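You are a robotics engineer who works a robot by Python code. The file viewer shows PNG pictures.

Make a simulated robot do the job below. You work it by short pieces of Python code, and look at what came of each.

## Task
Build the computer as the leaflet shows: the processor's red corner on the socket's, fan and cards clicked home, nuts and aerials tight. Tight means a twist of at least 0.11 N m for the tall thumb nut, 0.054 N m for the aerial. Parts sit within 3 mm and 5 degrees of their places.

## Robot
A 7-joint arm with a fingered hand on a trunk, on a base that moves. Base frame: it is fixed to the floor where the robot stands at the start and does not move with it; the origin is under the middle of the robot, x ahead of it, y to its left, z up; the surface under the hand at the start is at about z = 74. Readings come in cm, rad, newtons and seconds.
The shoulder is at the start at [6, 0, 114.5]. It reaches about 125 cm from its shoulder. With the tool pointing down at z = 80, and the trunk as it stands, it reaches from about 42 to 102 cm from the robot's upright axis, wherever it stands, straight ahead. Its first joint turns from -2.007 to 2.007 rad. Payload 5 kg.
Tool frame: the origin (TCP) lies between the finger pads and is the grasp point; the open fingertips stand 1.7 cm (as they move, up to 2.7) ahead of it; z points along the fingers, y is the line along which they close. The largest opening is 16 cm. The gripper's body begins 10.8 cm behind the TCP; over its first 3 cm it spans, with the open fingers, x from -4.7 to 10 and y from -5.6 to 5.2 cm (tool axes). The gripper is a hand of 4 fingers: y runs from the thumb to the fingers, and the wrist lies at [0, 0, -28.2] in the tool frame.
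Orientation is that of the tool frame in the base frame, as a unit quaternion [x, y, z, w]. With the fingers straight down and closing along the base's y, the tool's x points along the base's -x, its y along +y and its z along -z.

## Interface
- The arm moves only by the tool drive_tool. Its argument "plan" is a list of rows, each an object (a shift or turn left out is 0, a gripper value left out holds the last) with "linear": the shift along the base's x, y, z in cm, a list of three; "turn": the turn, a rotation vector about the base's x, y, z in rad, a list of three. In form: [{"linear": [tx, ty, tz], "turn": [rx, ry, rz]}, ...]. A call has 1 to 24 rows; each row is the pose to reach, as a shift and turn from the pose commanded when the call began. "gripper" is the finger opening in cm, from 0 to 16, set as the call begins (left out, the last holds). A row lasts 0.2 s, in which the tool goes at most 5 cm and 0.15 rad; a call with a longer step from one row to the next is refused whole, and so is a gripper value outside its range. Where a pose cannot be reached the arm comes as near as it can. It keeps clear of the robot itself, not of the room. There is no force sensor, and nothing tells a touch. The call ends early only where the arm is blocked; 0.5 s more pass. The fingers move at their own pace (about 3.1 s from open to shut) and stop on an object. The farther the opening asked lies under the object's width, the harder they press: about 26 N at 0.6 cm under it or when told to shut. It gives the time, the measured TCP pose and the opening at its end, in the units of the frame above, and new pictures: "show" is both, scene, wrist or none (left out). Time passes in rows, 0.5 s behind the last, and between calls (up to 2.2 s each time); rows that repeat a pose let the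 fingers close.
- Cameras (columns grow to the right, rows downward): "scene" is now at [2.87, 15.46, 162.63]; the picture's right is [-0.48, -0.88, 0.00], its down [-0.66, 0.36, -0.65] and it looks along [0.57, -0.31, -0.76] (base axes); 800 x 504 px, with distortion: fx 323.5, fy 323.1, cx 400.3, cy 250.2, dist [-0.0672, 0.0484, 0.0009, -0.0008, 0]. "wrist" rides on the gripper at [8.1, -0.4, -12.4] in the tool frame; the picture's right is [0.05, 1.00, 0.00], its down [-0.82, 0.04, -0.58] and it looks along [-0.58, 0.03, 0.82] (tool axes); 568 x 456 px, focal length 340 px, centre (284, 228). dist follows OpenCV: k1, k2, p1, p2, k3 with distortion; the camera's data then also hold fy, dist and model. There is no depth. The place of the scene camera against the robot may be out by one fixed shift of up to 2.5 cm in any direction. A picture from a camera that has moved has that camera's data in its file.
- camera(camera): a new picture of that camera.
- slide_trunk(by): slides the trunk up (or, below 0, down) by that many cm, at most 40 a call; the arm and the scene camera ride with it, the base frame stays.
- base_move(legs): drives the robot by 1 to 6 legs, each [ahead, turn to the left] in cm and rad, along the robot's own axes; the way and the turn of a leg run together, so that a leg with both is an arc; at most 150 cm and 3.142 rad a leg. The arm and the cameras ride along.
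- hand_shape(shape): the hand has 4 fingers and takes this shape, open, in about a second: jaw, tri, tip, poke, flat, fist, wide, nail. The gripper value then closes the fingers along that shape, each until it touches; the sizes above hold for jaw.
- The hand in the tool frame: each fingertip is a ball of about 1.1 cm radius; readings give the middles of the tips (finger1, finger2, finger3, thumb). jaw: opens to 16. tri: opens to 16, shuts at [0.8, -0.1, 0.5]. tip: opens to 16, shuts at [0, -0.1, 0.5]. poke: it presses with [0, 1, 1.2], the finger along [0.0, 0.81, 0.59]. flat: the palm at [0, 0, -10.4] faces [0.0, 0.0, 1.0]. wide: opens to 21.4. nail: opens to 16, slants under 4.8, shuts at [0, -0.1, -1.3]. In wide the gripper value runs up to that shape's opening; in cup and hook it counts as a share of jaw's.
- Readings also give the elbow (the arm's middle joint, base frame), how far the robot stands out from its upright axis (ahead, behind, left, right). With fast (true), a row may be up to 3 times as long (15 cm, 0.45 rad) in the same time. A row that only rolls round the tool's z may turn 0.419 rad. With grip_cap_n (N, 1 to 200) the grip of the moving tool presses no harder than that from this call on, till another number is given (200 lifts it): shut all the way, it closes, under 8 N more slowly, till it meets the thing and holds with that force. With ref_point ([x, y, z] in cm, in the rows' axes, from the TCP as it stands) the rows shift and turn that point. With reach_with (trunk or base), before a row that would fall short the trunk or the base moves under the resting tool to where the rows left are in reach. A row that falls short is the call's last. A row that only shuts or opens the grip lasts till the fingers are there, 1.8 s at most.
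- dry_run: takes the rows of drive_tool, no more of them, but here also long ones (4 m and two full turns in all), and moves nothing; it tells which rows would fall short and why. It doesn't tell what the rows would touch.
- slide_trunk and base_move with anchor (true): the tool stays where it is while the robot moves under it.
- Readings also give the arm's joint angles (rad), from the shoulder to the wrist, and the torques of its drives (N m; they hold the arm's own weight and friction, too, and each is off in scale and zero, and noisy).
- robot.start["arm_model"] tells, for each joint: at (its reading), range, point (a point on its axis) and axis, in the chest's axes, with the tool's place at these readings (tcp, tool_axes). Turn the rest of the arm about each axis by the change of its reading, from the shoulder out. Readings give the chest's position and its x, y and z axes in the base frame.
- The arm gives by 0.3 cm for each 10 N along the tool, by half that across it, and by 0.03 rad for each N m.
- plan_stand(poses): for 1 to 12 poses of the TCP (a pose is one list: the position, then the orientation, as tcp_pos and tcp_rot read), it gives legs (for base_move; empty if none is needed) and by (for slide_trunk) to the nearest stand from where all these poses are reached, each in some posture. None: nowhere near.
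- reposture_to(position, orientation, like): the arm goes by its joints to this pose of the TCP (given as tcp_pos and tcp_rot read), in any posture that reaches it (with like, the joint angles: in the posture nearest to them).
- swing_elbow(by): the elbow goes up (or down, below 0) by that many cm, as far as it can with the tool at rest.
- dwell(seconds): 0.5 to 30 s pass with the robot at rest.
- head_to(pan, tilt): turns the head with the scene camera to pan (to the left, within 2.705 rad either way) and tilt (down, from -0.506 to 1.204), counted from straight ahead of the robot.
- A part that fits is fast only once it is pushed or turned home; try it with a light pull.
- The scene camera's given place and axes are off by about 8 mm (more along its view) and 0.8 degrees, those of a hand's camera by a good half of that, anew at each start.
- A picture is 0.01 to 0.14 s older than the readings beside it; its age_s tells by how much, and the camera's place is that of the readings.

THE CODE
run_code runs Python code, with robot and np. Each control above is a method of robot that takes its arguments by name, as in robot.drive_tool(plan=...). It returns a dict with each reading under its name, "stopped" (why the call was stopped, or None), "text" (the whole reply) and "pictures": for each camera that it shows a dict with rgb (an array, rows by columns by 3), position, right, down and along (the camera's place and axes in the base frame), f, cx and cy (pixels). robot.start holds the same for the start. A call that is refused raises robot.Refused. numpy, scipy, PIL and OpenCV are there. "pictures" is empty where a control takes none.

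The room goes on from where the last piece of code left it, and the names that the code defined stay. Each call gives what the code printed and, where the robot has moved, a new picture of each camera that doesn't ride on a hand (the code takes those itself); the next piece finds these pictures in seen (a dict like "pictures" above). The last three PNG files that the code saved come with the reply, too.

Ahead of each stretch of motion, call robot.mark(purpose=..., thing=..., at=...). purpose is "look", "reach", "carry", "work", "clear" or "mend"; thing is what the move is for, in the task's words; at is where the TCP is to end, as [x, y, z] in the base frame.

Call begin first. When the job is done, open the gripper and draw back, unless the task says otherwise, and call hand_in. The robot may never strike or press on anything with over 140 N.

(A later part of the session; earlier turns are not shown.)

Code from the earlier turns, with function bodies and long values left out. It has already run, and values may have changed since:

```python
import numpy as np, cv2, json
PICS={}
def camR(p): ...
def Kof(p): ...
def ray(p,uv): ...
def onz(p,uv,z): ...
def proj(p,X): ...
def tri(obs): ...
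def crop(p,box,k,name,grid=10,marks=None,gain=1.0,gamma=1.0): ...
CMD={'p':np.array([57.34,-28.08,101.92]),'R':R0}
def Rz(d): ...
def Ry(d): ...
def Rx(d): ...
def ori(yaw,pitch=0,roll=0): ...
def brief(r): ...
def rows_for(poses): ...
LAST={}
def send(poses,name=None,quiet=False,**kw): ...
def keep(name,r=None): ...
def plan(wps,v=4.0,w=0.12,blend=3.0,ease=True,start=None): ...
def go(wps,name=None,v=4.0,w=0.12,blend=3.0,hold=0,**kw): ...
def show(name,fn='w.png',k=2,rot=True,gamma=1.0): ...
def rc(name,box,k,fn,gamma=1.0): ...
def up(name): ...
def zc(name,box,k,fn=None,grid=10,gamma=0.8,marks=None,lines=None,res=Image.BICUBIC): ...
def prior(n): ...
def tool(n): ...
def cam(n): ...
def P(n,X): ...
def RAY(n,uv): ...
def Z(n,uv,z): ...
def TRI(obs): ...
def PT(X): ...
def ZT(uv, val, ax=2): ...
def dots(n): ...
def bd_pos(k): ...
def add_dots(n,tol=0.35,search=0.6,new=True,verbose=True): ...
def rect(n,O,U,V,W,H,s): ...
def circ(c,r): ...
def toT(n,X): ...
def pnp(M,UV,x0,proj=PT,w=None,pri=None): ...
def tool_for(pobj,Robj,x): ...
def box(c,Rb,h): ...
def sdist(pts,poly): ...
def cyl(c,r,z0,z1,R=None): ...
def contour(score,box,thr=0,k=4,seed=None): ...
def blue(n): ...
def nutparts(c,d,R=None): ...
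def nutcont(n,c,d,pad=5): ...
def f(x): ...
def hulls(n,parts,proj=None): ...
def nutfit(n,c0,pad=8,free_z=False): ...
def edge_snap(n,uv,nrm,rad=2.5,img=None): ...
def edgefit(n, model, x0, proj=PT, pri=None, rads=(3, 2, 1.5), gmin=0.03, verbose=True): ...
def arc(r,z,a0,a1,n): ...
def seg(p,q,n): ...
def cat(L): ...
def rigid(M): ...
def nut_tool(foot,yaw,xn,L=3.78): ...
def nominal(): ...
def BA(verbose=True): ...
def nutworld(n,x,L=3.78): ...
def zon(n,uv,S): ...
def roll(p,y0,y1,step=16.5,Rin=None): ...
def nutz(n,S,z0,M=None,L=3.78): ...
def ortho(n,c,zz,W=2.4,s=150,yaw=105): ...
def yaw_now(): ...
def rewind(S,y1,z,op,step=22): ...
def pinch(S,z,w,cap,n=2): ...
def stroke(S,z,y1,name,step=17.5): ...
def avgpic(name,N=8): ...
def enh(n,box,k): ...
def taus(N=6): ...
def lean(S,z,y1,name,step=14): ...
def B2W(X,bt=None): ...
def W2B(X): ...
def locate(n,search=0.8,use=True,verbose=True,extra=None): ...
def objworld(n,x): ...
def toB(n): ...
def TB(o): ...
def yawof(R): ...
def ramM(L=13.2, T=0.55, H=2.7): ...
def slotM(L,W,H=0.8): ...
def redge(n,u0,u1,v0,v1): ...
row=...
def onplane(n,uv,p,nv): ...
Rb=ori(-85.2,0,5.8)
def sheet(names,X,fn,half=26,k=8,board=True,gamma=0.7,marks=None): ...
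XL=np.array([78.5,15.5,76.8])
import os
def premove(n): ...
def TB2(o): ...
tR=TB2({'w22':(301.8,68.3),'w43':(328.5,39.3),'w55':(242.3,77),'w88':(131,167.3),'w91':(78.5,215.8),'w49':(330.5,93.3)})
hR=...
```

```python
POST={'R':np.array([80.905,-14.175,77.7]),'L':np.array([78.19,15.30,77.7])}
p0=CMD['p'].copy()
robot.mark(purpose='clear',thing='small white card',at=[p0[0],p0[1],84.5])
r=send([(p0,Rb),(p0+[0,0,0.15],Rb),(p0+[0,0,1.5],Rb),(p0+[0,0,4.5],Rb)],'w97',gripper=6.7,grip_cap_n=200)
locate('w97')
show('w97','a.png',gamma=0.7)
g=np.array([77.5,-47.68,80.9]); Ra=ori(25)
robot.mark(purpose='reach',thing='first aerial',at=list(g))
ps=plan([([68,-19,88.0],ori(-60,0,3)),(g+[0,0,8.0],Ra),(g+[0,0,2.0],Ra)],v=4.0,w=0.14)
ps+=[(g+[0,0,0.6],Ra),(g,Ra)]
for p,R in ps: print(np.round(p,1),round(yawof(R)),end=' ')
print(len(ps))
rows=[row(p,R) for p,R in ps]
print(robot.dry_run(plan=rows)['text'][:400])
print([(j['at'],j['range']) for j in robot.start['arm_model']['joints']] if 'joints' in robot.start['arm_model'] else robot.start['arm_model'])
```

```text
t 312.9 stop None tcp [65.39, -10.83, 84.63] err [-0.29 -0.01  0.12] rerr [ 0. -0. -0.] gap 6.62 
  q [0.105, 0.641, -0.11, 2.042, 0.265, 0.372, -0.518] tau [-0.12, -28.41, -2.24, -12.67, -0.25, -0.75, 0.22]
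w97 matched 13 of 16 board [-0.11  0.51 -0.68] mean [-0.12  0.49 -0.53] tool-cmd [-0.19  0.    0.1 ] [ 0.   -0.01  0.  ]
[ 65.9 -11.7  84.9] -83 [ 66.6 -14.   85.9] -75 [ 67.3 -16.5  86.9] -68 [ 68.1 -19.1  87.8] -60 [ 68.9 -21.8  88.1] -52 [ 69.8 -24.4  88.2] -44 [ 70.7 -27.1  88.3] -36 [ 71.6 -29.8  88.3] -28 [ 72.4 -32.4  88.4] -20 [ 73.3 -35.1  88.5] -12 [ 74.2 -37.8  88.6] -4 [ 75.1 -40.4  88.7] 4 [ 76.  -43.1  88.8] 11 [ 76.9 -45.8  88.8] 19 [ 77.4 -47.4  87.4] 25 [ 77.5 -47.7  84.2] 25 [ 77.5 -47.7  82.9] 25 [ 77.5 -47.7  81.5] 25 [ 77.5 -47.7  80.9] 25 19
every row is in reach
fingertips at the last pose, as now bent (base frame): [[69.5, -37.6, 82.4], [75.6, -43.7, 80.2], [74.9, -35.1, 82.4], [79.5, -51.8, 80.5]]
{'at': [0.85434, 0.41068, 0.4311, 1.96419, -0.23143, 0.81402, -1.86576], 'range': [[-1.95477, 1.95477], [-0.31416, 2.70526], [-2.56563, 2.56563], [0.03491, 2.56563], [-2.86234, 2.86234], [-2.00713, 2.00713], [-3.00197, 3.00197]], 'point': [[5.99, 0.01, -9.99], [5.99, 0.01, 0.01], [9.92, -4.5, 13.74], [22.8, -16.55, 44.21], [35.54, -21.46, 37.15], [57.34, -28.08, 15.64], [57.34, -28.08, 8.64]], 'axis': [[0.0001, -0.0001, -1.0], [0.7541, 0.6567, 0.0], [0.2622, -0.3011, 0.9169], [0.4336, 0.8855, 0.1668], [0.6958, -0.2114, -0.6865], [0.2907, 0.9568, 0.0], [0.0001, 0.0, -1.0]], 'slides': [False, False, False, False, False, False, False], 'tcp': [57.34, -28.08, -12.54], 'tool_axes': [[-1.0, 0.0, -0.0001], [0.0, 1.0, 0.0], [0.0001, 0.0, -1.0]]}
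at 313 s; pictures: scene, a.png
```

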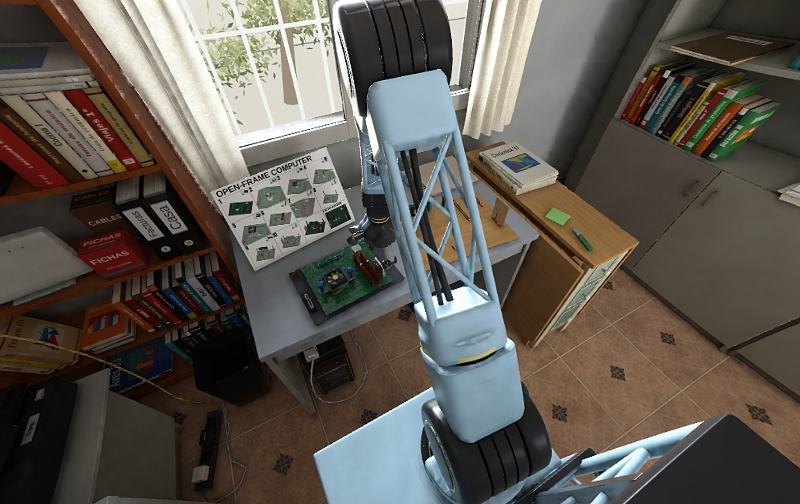

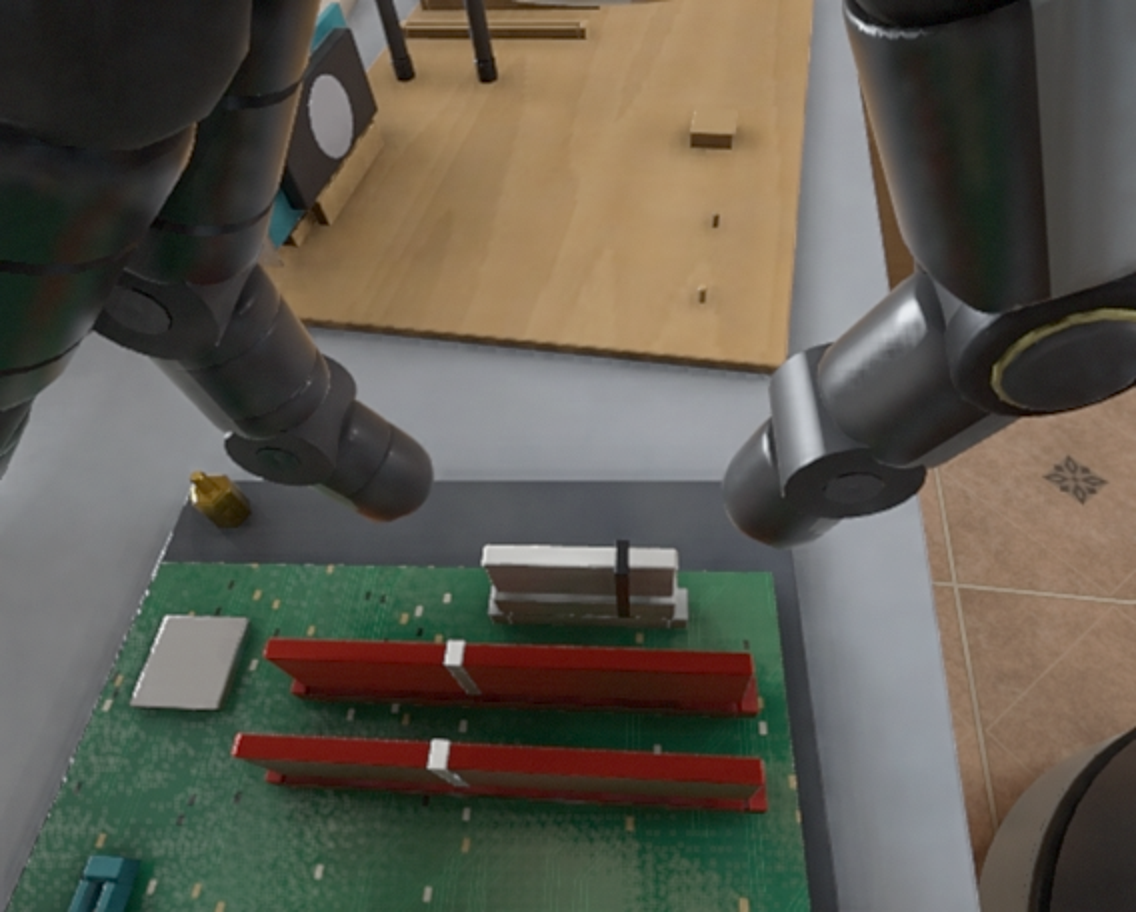

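```python
r=send(ps,'w98',gripper=3.0)
print(LAST['fingertips'])
show('w98','a.png',gamma=0.7)
```

```text
t 317.0 stop None tcp [77.51, -47.71, 80.99] err [ 0.01 -0.03  0.09] rerr [ 0.   -0.   -0.01] gap 2.92 
  q [0.737, 1.119, 0.293, 1.115, -0.323, 0.948, -2.417] tau [0.21, -39.94, 5.13, -16.79, -0.23, -0.5, 0.22]
[[2.95, 12.51, -1.48], [-0.03, 2.49, 0.58], [-3.03, 12.41, -1.5], [0.03, -2.67, 0.35]]
at 317 s; pictures: scene, a.png
```

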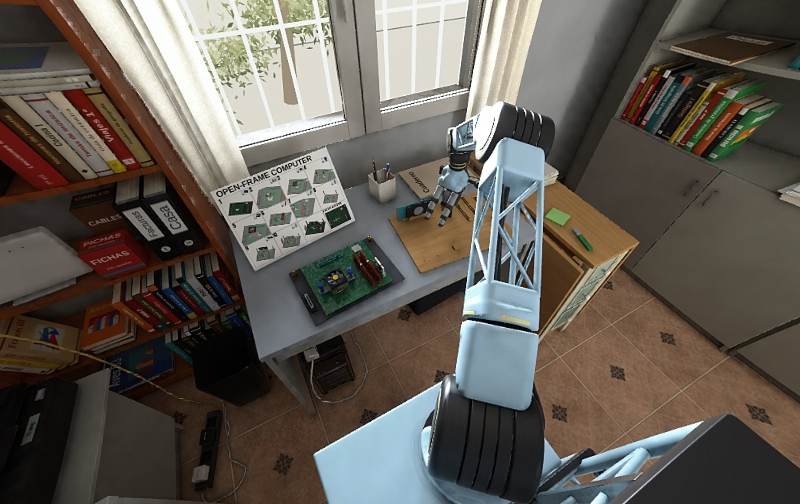

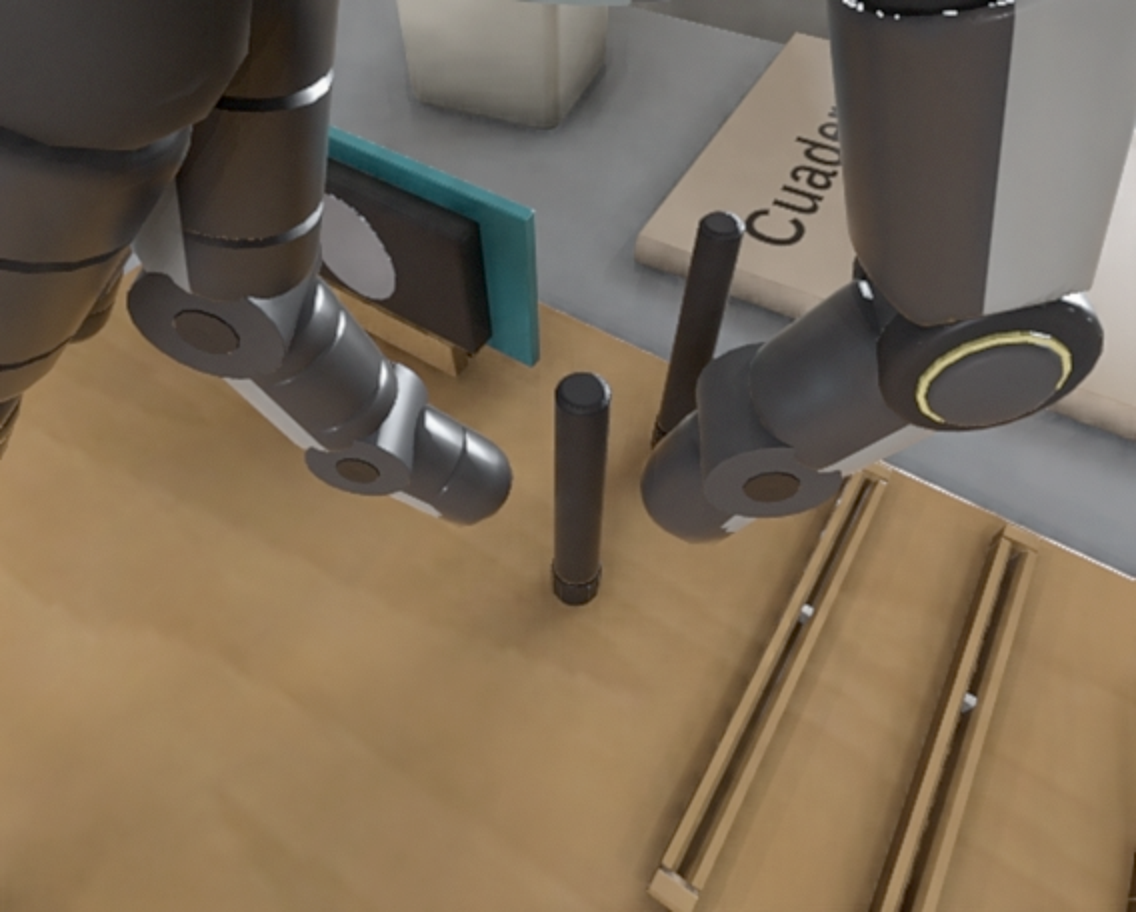

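```python
def ring(c,r,n=40):
    a=np.linspace(0,2*np.pi,n); return np.c_[c[0]+r*np.cos(a),c[1]+r*np.sin(a),np.full(n,c[2])]
A1=np.array([77.55,-47.68])
L=[P('w98',ring([*A1,z],r)) for z,r in [(83.65,0.42),(83.52,0.53),(75.68,0.65),(74.68,0.65)]]
zc('w98',(250,175,335,310),9,'a.png',gamma=0.6,lines=L)
zc('w98',(250,175,335,310),9,'b.png',gamma=0.6)
print(toT('w98',np.array([[*A1,83.65],[*A1,74.68]])))
```

```text
[[ 0.02  0.03 -2.7 ]
 [ 0.05  0.02  6.27]]
at 317 s; pictures: a.png, b.png
```

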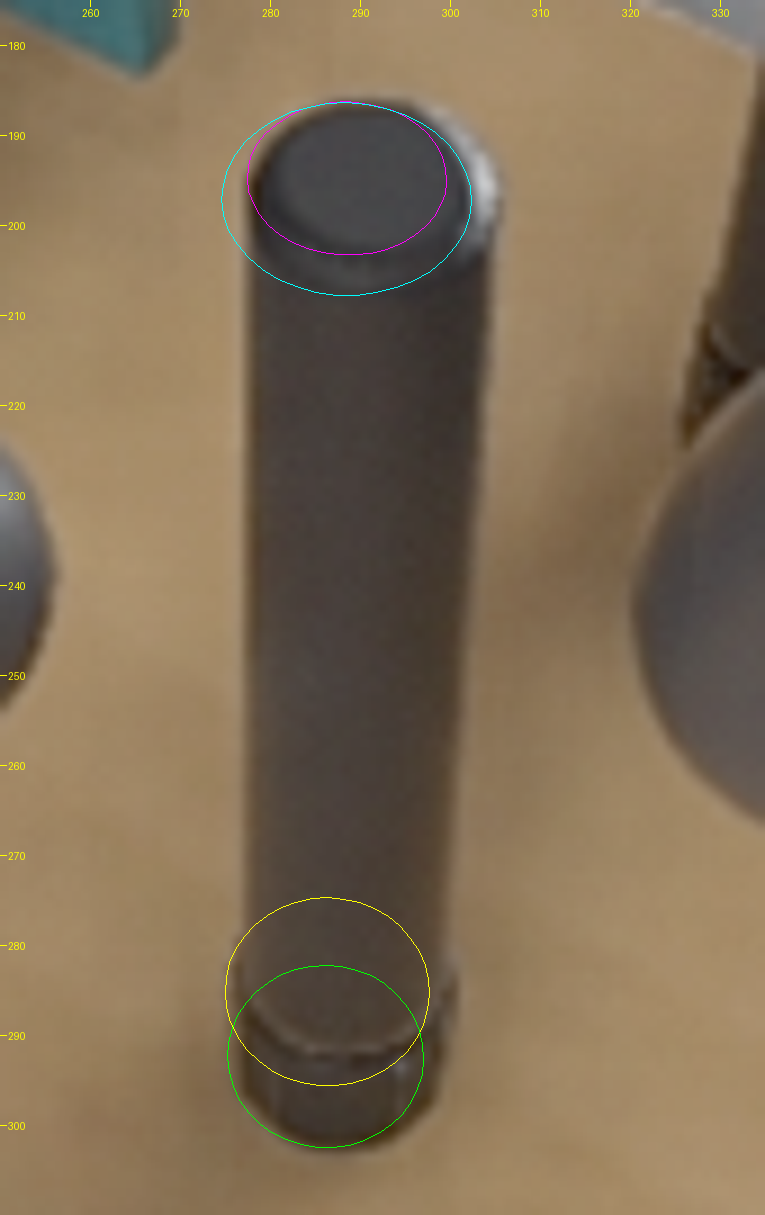

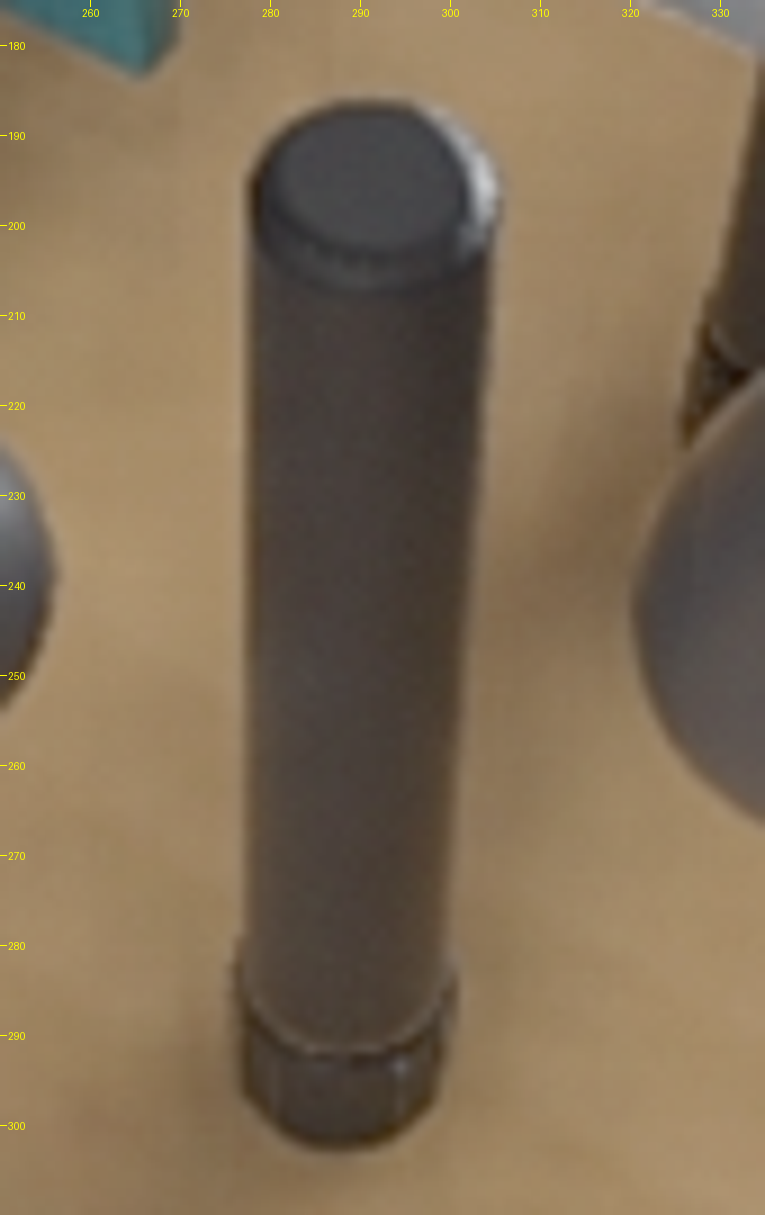

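```python
g2=g+Ra.apply([0.02,-0.08,0])
r=send([(g2,Ra)]*4,'w99',gripper=0.0,grip_cap_n=12)
print(LAST['fingertips'])
zc('w99',(250,175,335,310),9,'b.png',gamma=0.6)
```

```text
t 319.3 stop None tcp [77.55, -47.8, 81.07] err [ 0.03 -0.04  0.17] rerr [ 0.   -0.   -0.01] gap 0.84 
  q [0.738, 1.119, 0.293, 1.115, -0.323, 0.948, -2.419] tau [0.34, -39.7, 5.22, -17.2, -0.24, -0.54, 0.17]
[[3.04, 9.9, 0.26], [-0.05, 1.39, 0.53], [-3.02, 9.75, 0.34], [0.0, -1.59, 0.37]]
at 319 s; pictures: scene, b.png
```

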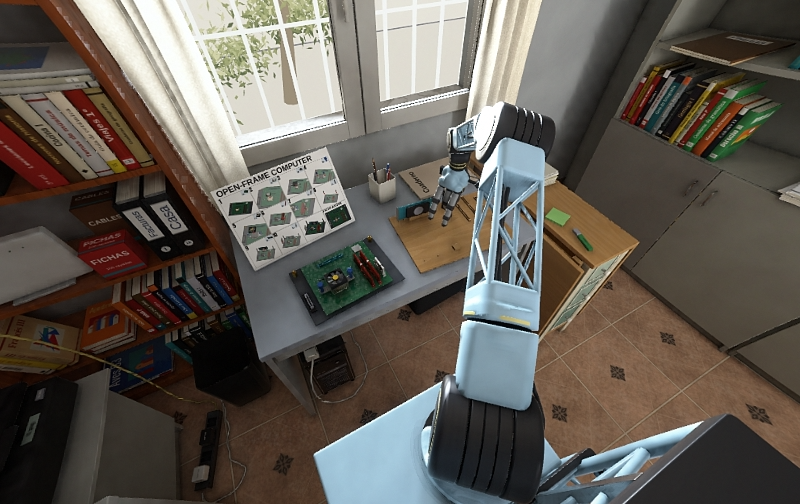

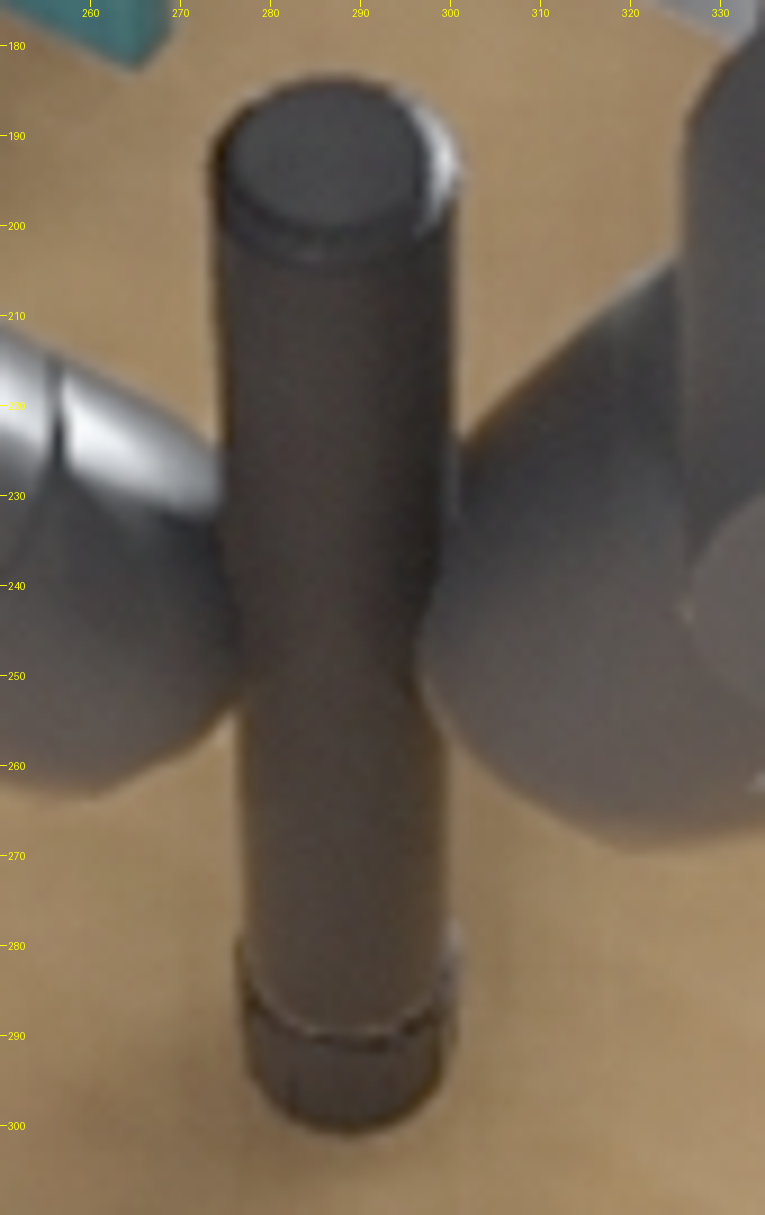

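```python
PL=np.ravel(B2W(POST['L'])); print(PL)
robot.mark(purpose='carry',thing='first aerial',at=[PL[0],PL[1],83.4])
p0=CMD['p'].copy(); Rb=ori(100)
h=np.array([PL[0]-0.05,PL[1]-0.03,84.7])
poses=[(p0+[0,0,d],Ra) for d in (0.3,1.0,2.2)]
rest=plan([(p0+[0,0.5,6.5],Ra),([77.5,-25,88.5],ori(45)),(h+[0,-1,3.5],Rb),(h+[0,0,0.9],Rb)],v=4.5,w=0.14,start=poses[-1])
rest+=[(h+[0,0,0.25],Rb),(h,Rb)]
for p,R in rest: print(np.round(p,1),round(yawof(R)),end=' ')
print(len(poses+rest))
assert len(poses+rest)<=24
d=robot.dry_run(plan=[row(p,R) for p,R in poses+rest]); print(d['text'][:100])
assert 'every row' in d['text']
r=send(poses+rest,'w600')
print(LAST['fingertips'],LAST["joints allow a turn about the tool's z of"],LAST['elbow'])
show('w600','a.png',gamma=0.7)
zc('w600',(245,175,335,345),7,'b.png',gamma=0.6)
```

```text
[78.21 15.71 77.7 ]
[ 77.5 -47.6  84.6] 25 [ 77.5 -45.7  87.1] 26 [ 77.5 -41.6  87.7] 30 [ 77.5 -37.1  87.9] 34 [ 77.5 -32.7  88.1] 38 [ 77.5 -28.2  88.3] 42 [ 77.5 -23.8  88.5] 47 [ 77.6 -19.3  88.5] 53 [ 77.7 -14.8  88.4] 59 [ 77.7 -10.4  88.4] 65 [77.8 -5.9 88.4] 71 [77.9 -1.5 88.3] 78 [78.   3.  88.3] 84 [78.   7.5 88.3] 90 [78.1 11.9 88.2] -264 [78.2 15.1 87. ] -260 [78.2 15.7 85.6] -260 [78.2 15.7 85. ] -260 [78.2 15.7 84.7] -260 22
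every row is in reach
fingertips at the last pose, as now bent (base frame): [[68.9, 11.0, 84.4], [7
t 324.1 stop None tcp [78.34, 15.81, 84.64] err [ 0.18  0.13 -0.06] rerr [ 0.  0. -0.] gap 0.83 
  q [0.155, 0.927, 0.559, 1.574, -0.613, 0.824, -2.665] tau [0.34, -34.38, 10.46, -13.95, -0.19, -0.53, 0.13]
[[3.0, 9.47, 0.35], [-0.05, 1.39, 0.53], [-2.94, 9.4, 0.5], [0.02, -1.62, 0.26]] [6.283, -0.524] [48.32, -4.31, 141.29]
at 324 s; pictures: scene, a.png, b.png
```

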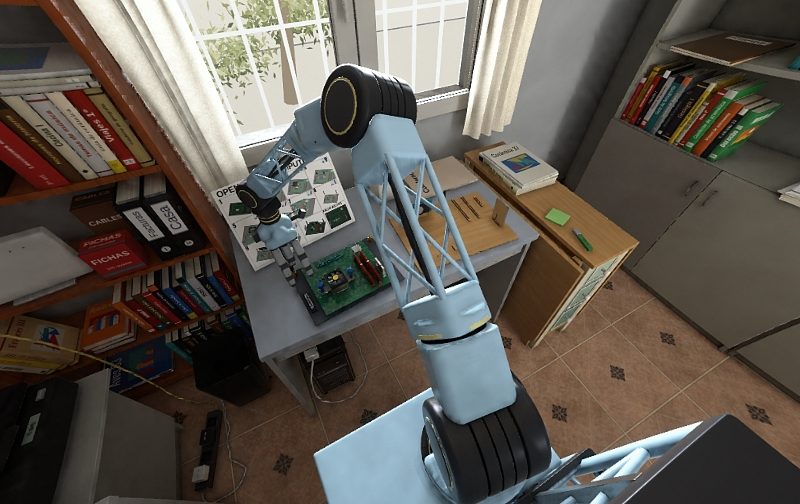

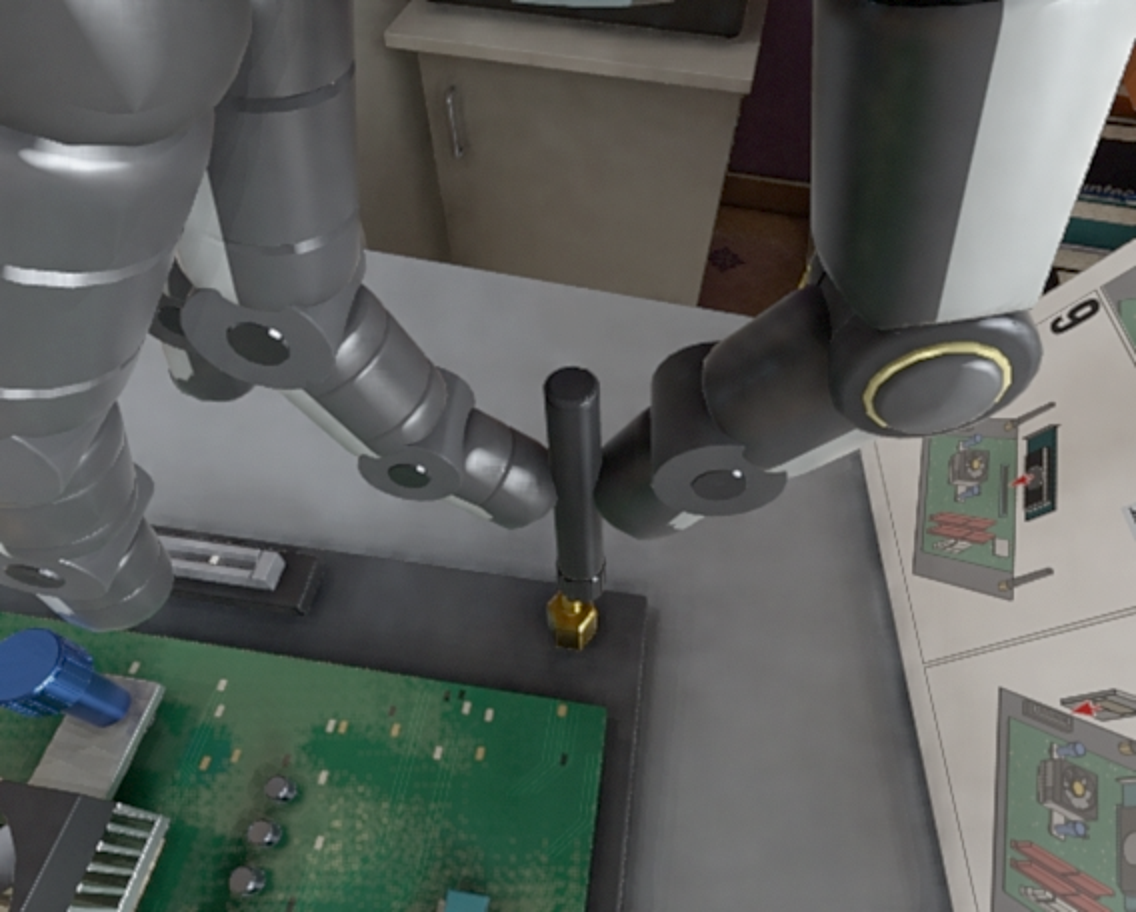

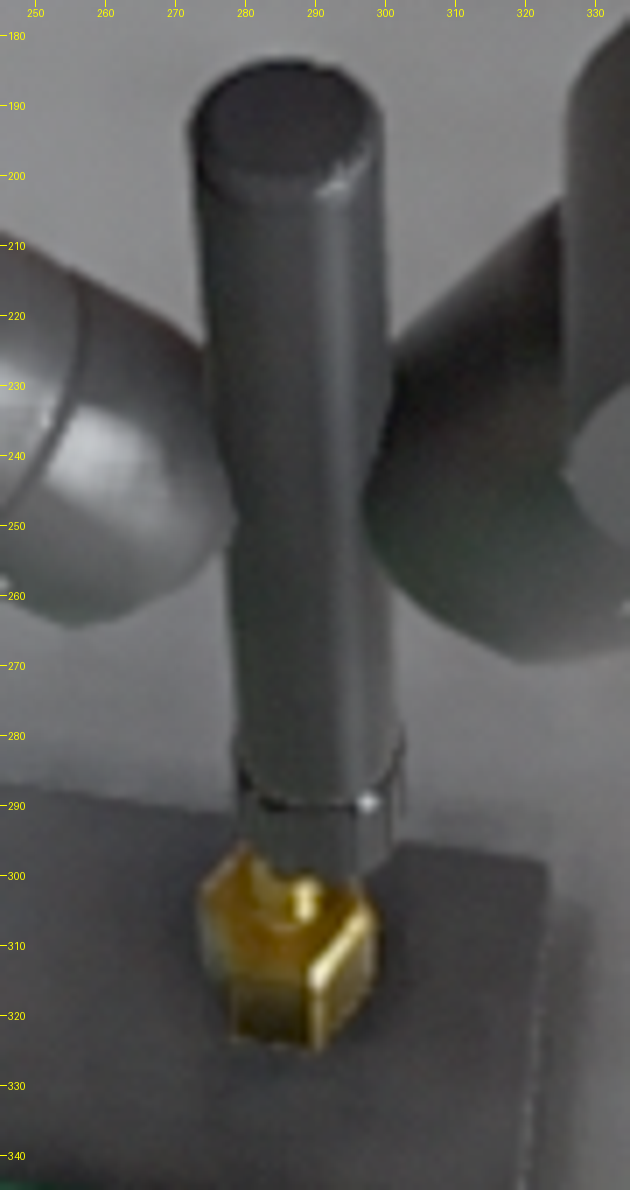

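```python
locate('w600')
hx=Z('w600',(285.7,305),76.78); print(hx, np.ravel(B2W(POST['L'])), toT('w600',hx))
def aer_lines(top,bot):
    top=np.array(top,float); bot=np.array(bot,float); a=(bot-top)/np.linalg.norm(bot-top)
    e1=np.cross([0,1,0],a); e1/=np.linalg.norm(e1); e2=np.cross(a,e1); t=np.linspace(0,2*np.pi,40)[:,None]
    rg=lambda c,r: PT(c+r*(np.cos(t)*e1+np.sin(t)*e2))
    return [rg(top,0.42),rg(top+0.13*a,0.53),rg(bot-1.35*a,0.65),rg(bot,0.65)]
top=np.array([-0.09,0.12,-2.75]); bot=np.array([-0.09,-0.2,6.22])
L=aer_lines(top,bot)+[P('w600',ring([hx[0],hx[1],z],r)) for z,r in [(76.78,0.8),(76.78,0.27),(77.7,0.25)]]
zc('w600',(255,175,325,330),8,'b.png',gamma=0.6,lines=L)
```

```text
w600 matched 13 of 16 board [-0.01  0.47 -0.55] mean [-0.11  0.49 -0.53] tool-cmd [ 0.09  0.2  -0.01] [ 0.  0. -0.]
[78.25 15.69 76.78] [78.22 15.71 77.7 ] [0.2  0.02 7.9 ]
at 324 s; pictures: b.png
```

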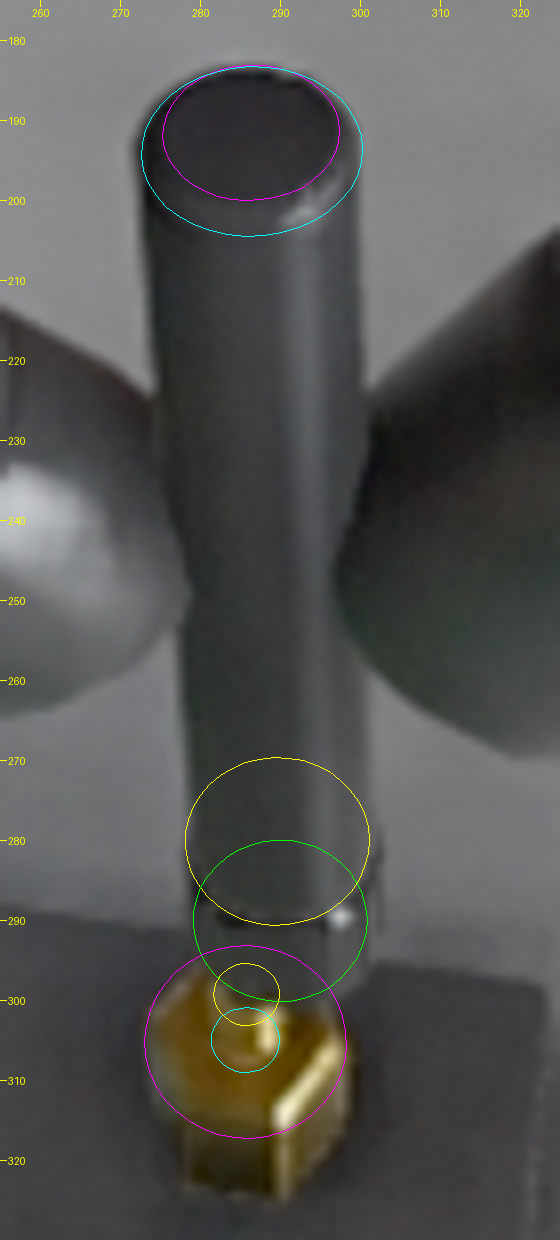

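```python
bot=np.array([-0.09,-0.24,6.22]); top=np.array([-0.09,0.13,-2.75])
Pc=CMD['p']+CMD['R'].apply([0.18,0.0,6.98]); print(Pc)
Rb=ori(100,0,2.3); print(Rb.apply(bot-top))
t0=Pc-Rb.apply(bot)
r=send([(t0+[0,0,0.45],Rb),(t0+[0,0,0.2],Rb)],'w601')
locate('w601')
PLw=np.ravel(B2W(POST['L'])); print(toT('w601',PLw), bot)
L=aer_lines(top,bot)+[P('w601',ring([PLw[0],PLw[1],z],r)) for z,r in [(76.78,0.8),(76.78,0.27),(77.7,0.25)]]
zc('w601',(262,265,318,330),12,'b.png',gamma=0.6,lines=L)
zc('w601',(262,265,318,330),12,'c.png',gamma=0.6)
```

```text
[78.2  15.5  77.72]
[ 0.01  0.   -8.98]
t 324.7 stop None tcp [78.16, 15.54, 84.16] err [-0.06  0.12  0.02] rerr [ 0. -0. -0.] gap 0.83 
  q [0.154, 0.949, 0.562, 1.539, -0.6, 0.871, -2.683] tau [0.02, -34.48, 9.9, -14.05, -0.26, -0.44, 0.21]
w601 matched 13 of 19 board [-0.15  0.57 -0.68] mean [-0.11  0.49 -0.54] tool-cmd [0.06 0.21 0.06] [ 0. -0. -0.]
[-0.09 -0.21  6.5 ] [-0.09 -0.24  6.22]
at 325 s; pictures: scene, b.png, c.png
```

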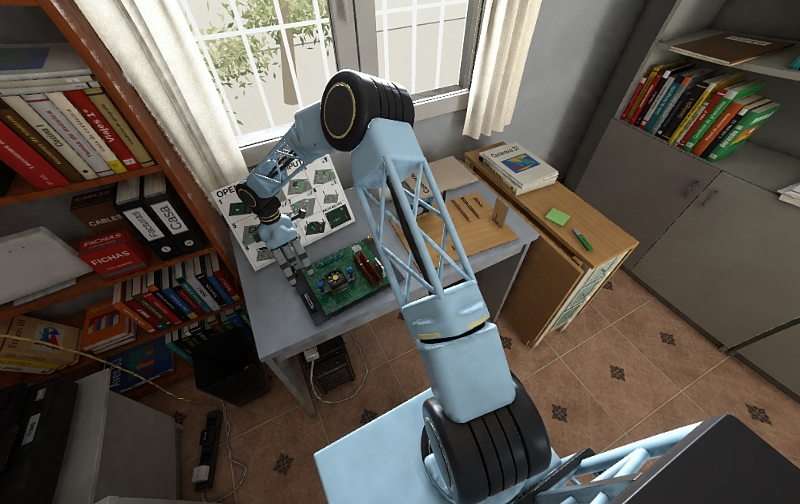

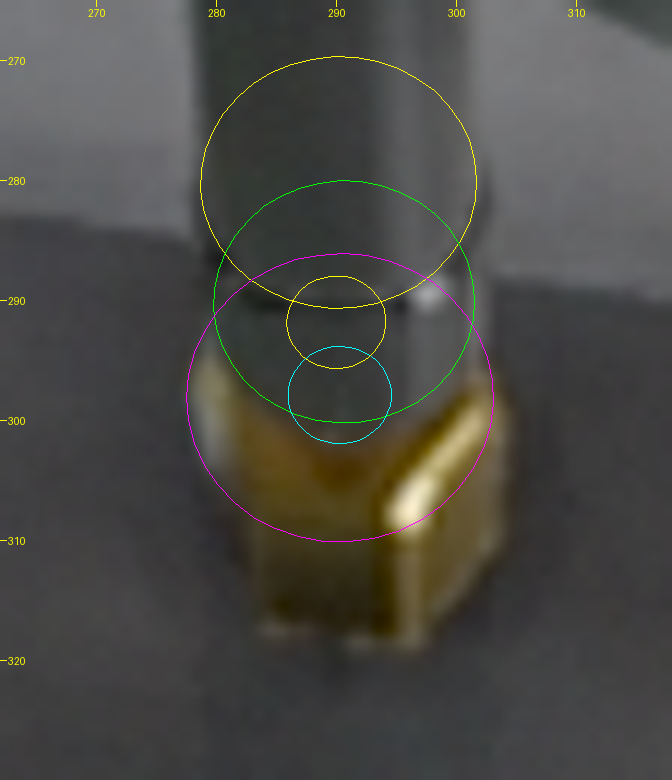

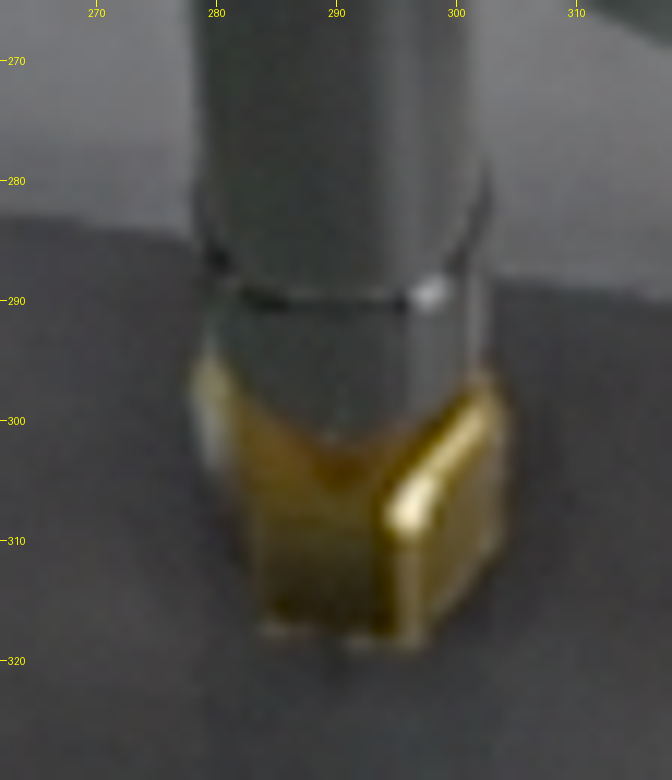

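```python
p1=CMD['p']+Rb.apply([-0.02,-0.01,0])
r=send([(p1+[0,0,-0.3],Rb),(p1+[0,0,-0.6],Rb),(p1+[0,0,-0.85],Rb)],'w602')
locate('w602')
print(toT('w602',PLw))
L=[P('w602',ring([PLw[0],PLw[1],z],r)) for z,r in [(76.78,0.8)]]
zc('w602',(262,175,318,330),7,'b.png',gamma=0.6,lines=L+aer_lines(top,bot)[:2])
zc('w602',(262,265,318,330),12,'c.png',gamma=0.6)
```

```text
t 325.7 stop None tcp [78.26, 15.58, 83.39] err [0.03 0.14 0.1 ] rerr [ 0. -0. -0.] gap 0.83 
  q [0.15, 0.96, 0.557, 1.539, -0.606, 0.86, -2.679] tau [1.8, -34.32, 7.79, -13.74, -0.48, 0.17, 0.2]
w602 matched 15 of 20 board [-0.11  0.53 -0.67] mean [-0.11  0.49 -0.54] tool-cmd [0.04 0.24 0.09] [ 0. -0. -0.]
[-0.04 -0.17  5.69]
at 326 s; pictures: scene, b.png, c.png
```

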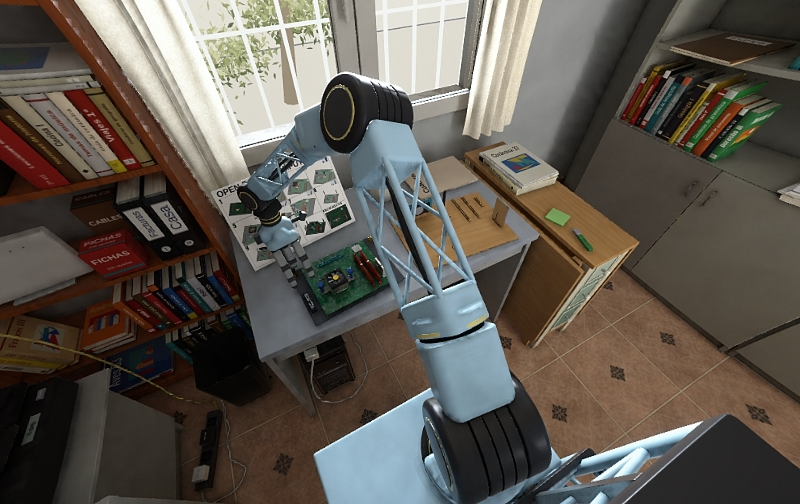

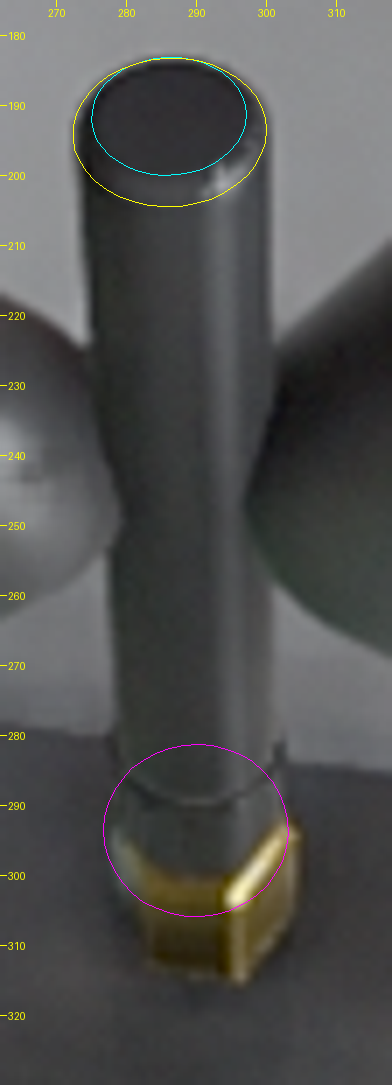

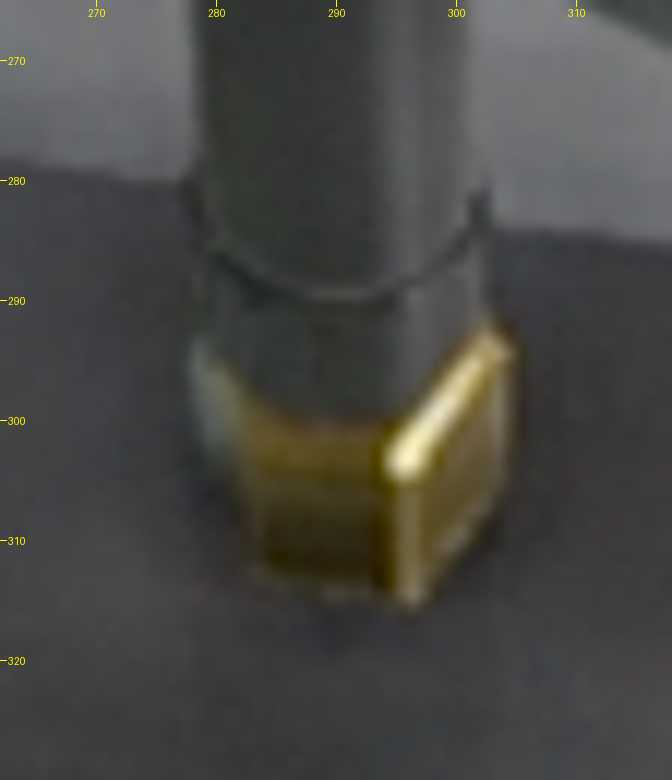

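```python
def yaws(y0,y1,step=22.0):
    n=int(np.ceil(abs(y1-y0)/step))+1
    w=np.ones(n); w[0]=w[-1]=0.5
    return y0+(y1-y0)*np.cumsum(w)/w.sum()
def offs(y): return np.array([0.05,np.interp(y,[-260,-180,30,100],[-0.05,0.03,0.05,0.2]),0])
robot.mark(purpose='work',thing='first aerial',at=[PLw[0],PLw[1],83.2])
z0=CMD['p'][2]
ps=[]
for y in yaws(100,-260,21):
    R=ori(y,0,2.1); f=(100-y)/360
    piv=np.array([PLw[0],PLw[1],0])-offs(y)
    q=piv-R.apply([-0.05,-0.2,6.22]); q[2]=z0-0.05-0.15*f
    ps.append((q,R))
print(len(ps),ps[0][0],CMD['p'])
r=send(ps,'w603',fast=True)
print(LAST['fingertips'],LAST["joints allow a turn about the tool's z of"],LAST['elbow'])
locate('w603')
print(toT('w603',PLw))
L=[P('w603',ring([PLw[0],PLw[1],z],r)) for z,r in [(76.78,0.8)]]
zc('w603',(262,175,318,330),7,'b.png',gamma=0.6,lines=L+aer_lines(top,bot)[:2])
zc('w603',(262,265,318,330),12,'c.png',gamma=0.6)
```

```text
19 [78.2  15.48 83.24] [78.23 15.44 83.29]
t 329.8 stop None tcp [78.16, 15.71, 83.25] err [-0.05 -0.01  0.16] rerr [ 0.    0.01 -0.  ] gap 0.82 
  q [-0.75, 1.093, -0.873, 1.538, 0.934, 1.018, 2.564] tau [-0.45, -32.88, -14.27, -12.3, -0.07, -0.33, 0.12]
[[3.0, 9.47, 0.35], [-0.05, 1.39, 0.53], [-2.94, 9.4, 0.5], [-0.03, -1.61, 0.29]] [0.524, -6.283] [41.47, 28.58, 134.86]
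w603 matched 15 of 19 board [-0.16  0.53 -0.62] mean [-0.12  0.49 -0.55] tool-cmd [0.08 0.02 0.13] [ 0.    0.01 -0.  ]
[ 0.02 -0.16  5.52]
at 330 s; pictures: scene, b.png, c.png
```

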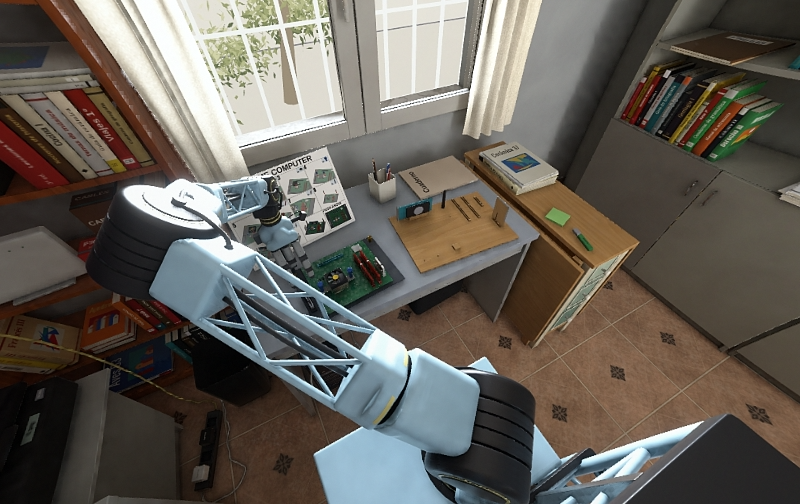

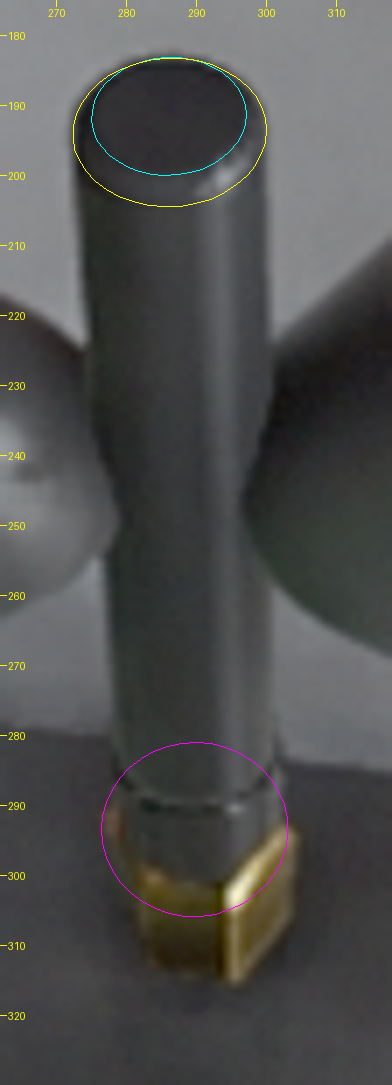

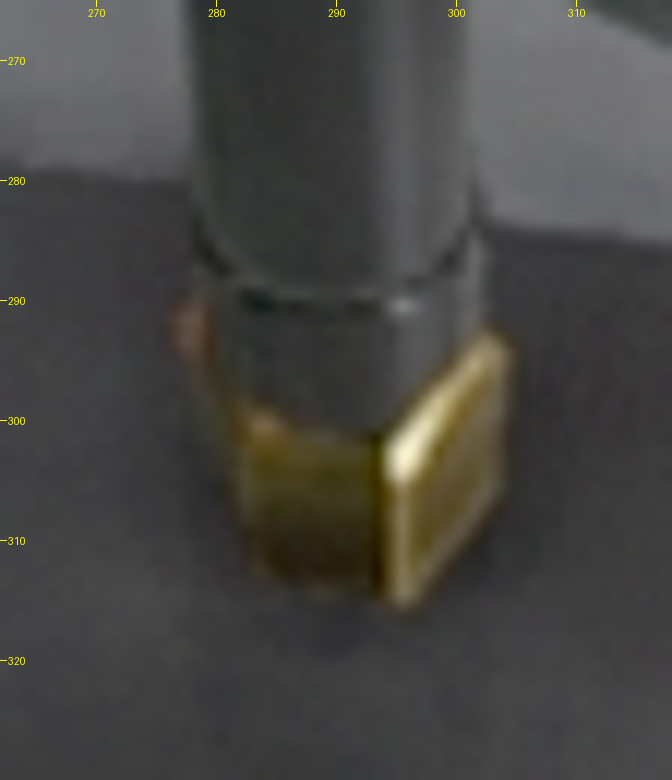

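```python
def axis_pose(S,y,z,of): 
    q=np.array([S[0],S[1],z])-of(y); return (q,ori(y))
def rewind2(S,y0,y1,z,name,of,op=2.6):
    ps=[(CMD['p'].copy(),CMD['R'])]+[axis_pose(S,y,z,of) for y in yaws(y0,y1,23)]
    return send(ps,name,gripper=op,fast=True)
r=rewind2(PLw,-260,100,83.1,'w604',offs)
print(LAST['fingertips'])
locate('w604')
print(toT('w604',PLw))
def aer_w(n,S,zb): 
    return [P(n,ring([S[0],S[1],z],r)) for z,r in [(zb+8.97,0.42),(zb+8.84,0.53),(zb+1.35,0.65),(zb,0.65),(76.78,0.8)]]
zc('w604',(255,165,325,330),7,'b.png',gamma=0.6,lines=aer_w('w604',PLw,77.0))
zc('w604',(262,265,318,330),12,'c.png',gamma=0.6)
```

```text
t 335.0 stop None tcp [78.13, 15.44, 83.11] err [-0.04 -0.07  0.01] rerr [-0.    0.    0.01] gap 2.8 
  q [0.141, 0.942, 0.532, 1.571, -0.609, 0.803, -2.677] tau [-0.25, -34.65, 9.7, -14.06, -0.19, -0.51, 0.2]
[[2.93, 12.55, -1.49], [-0.01, 2.37, 0.59], [-3.01, 12.54, -1.43], [-0.04, -2.64, 0.49]]
w604 matched 14 of 20 board [-0.13  0.47 -0.67] mean [-0.12  0.49 -0.55] tool-cmd [ 0.1   0.06 -0.02] [-0.    0.01  0.01]
[-0.15 -0.01  5.38]
at 335 s; pictures: scene, b.png, c.png
```

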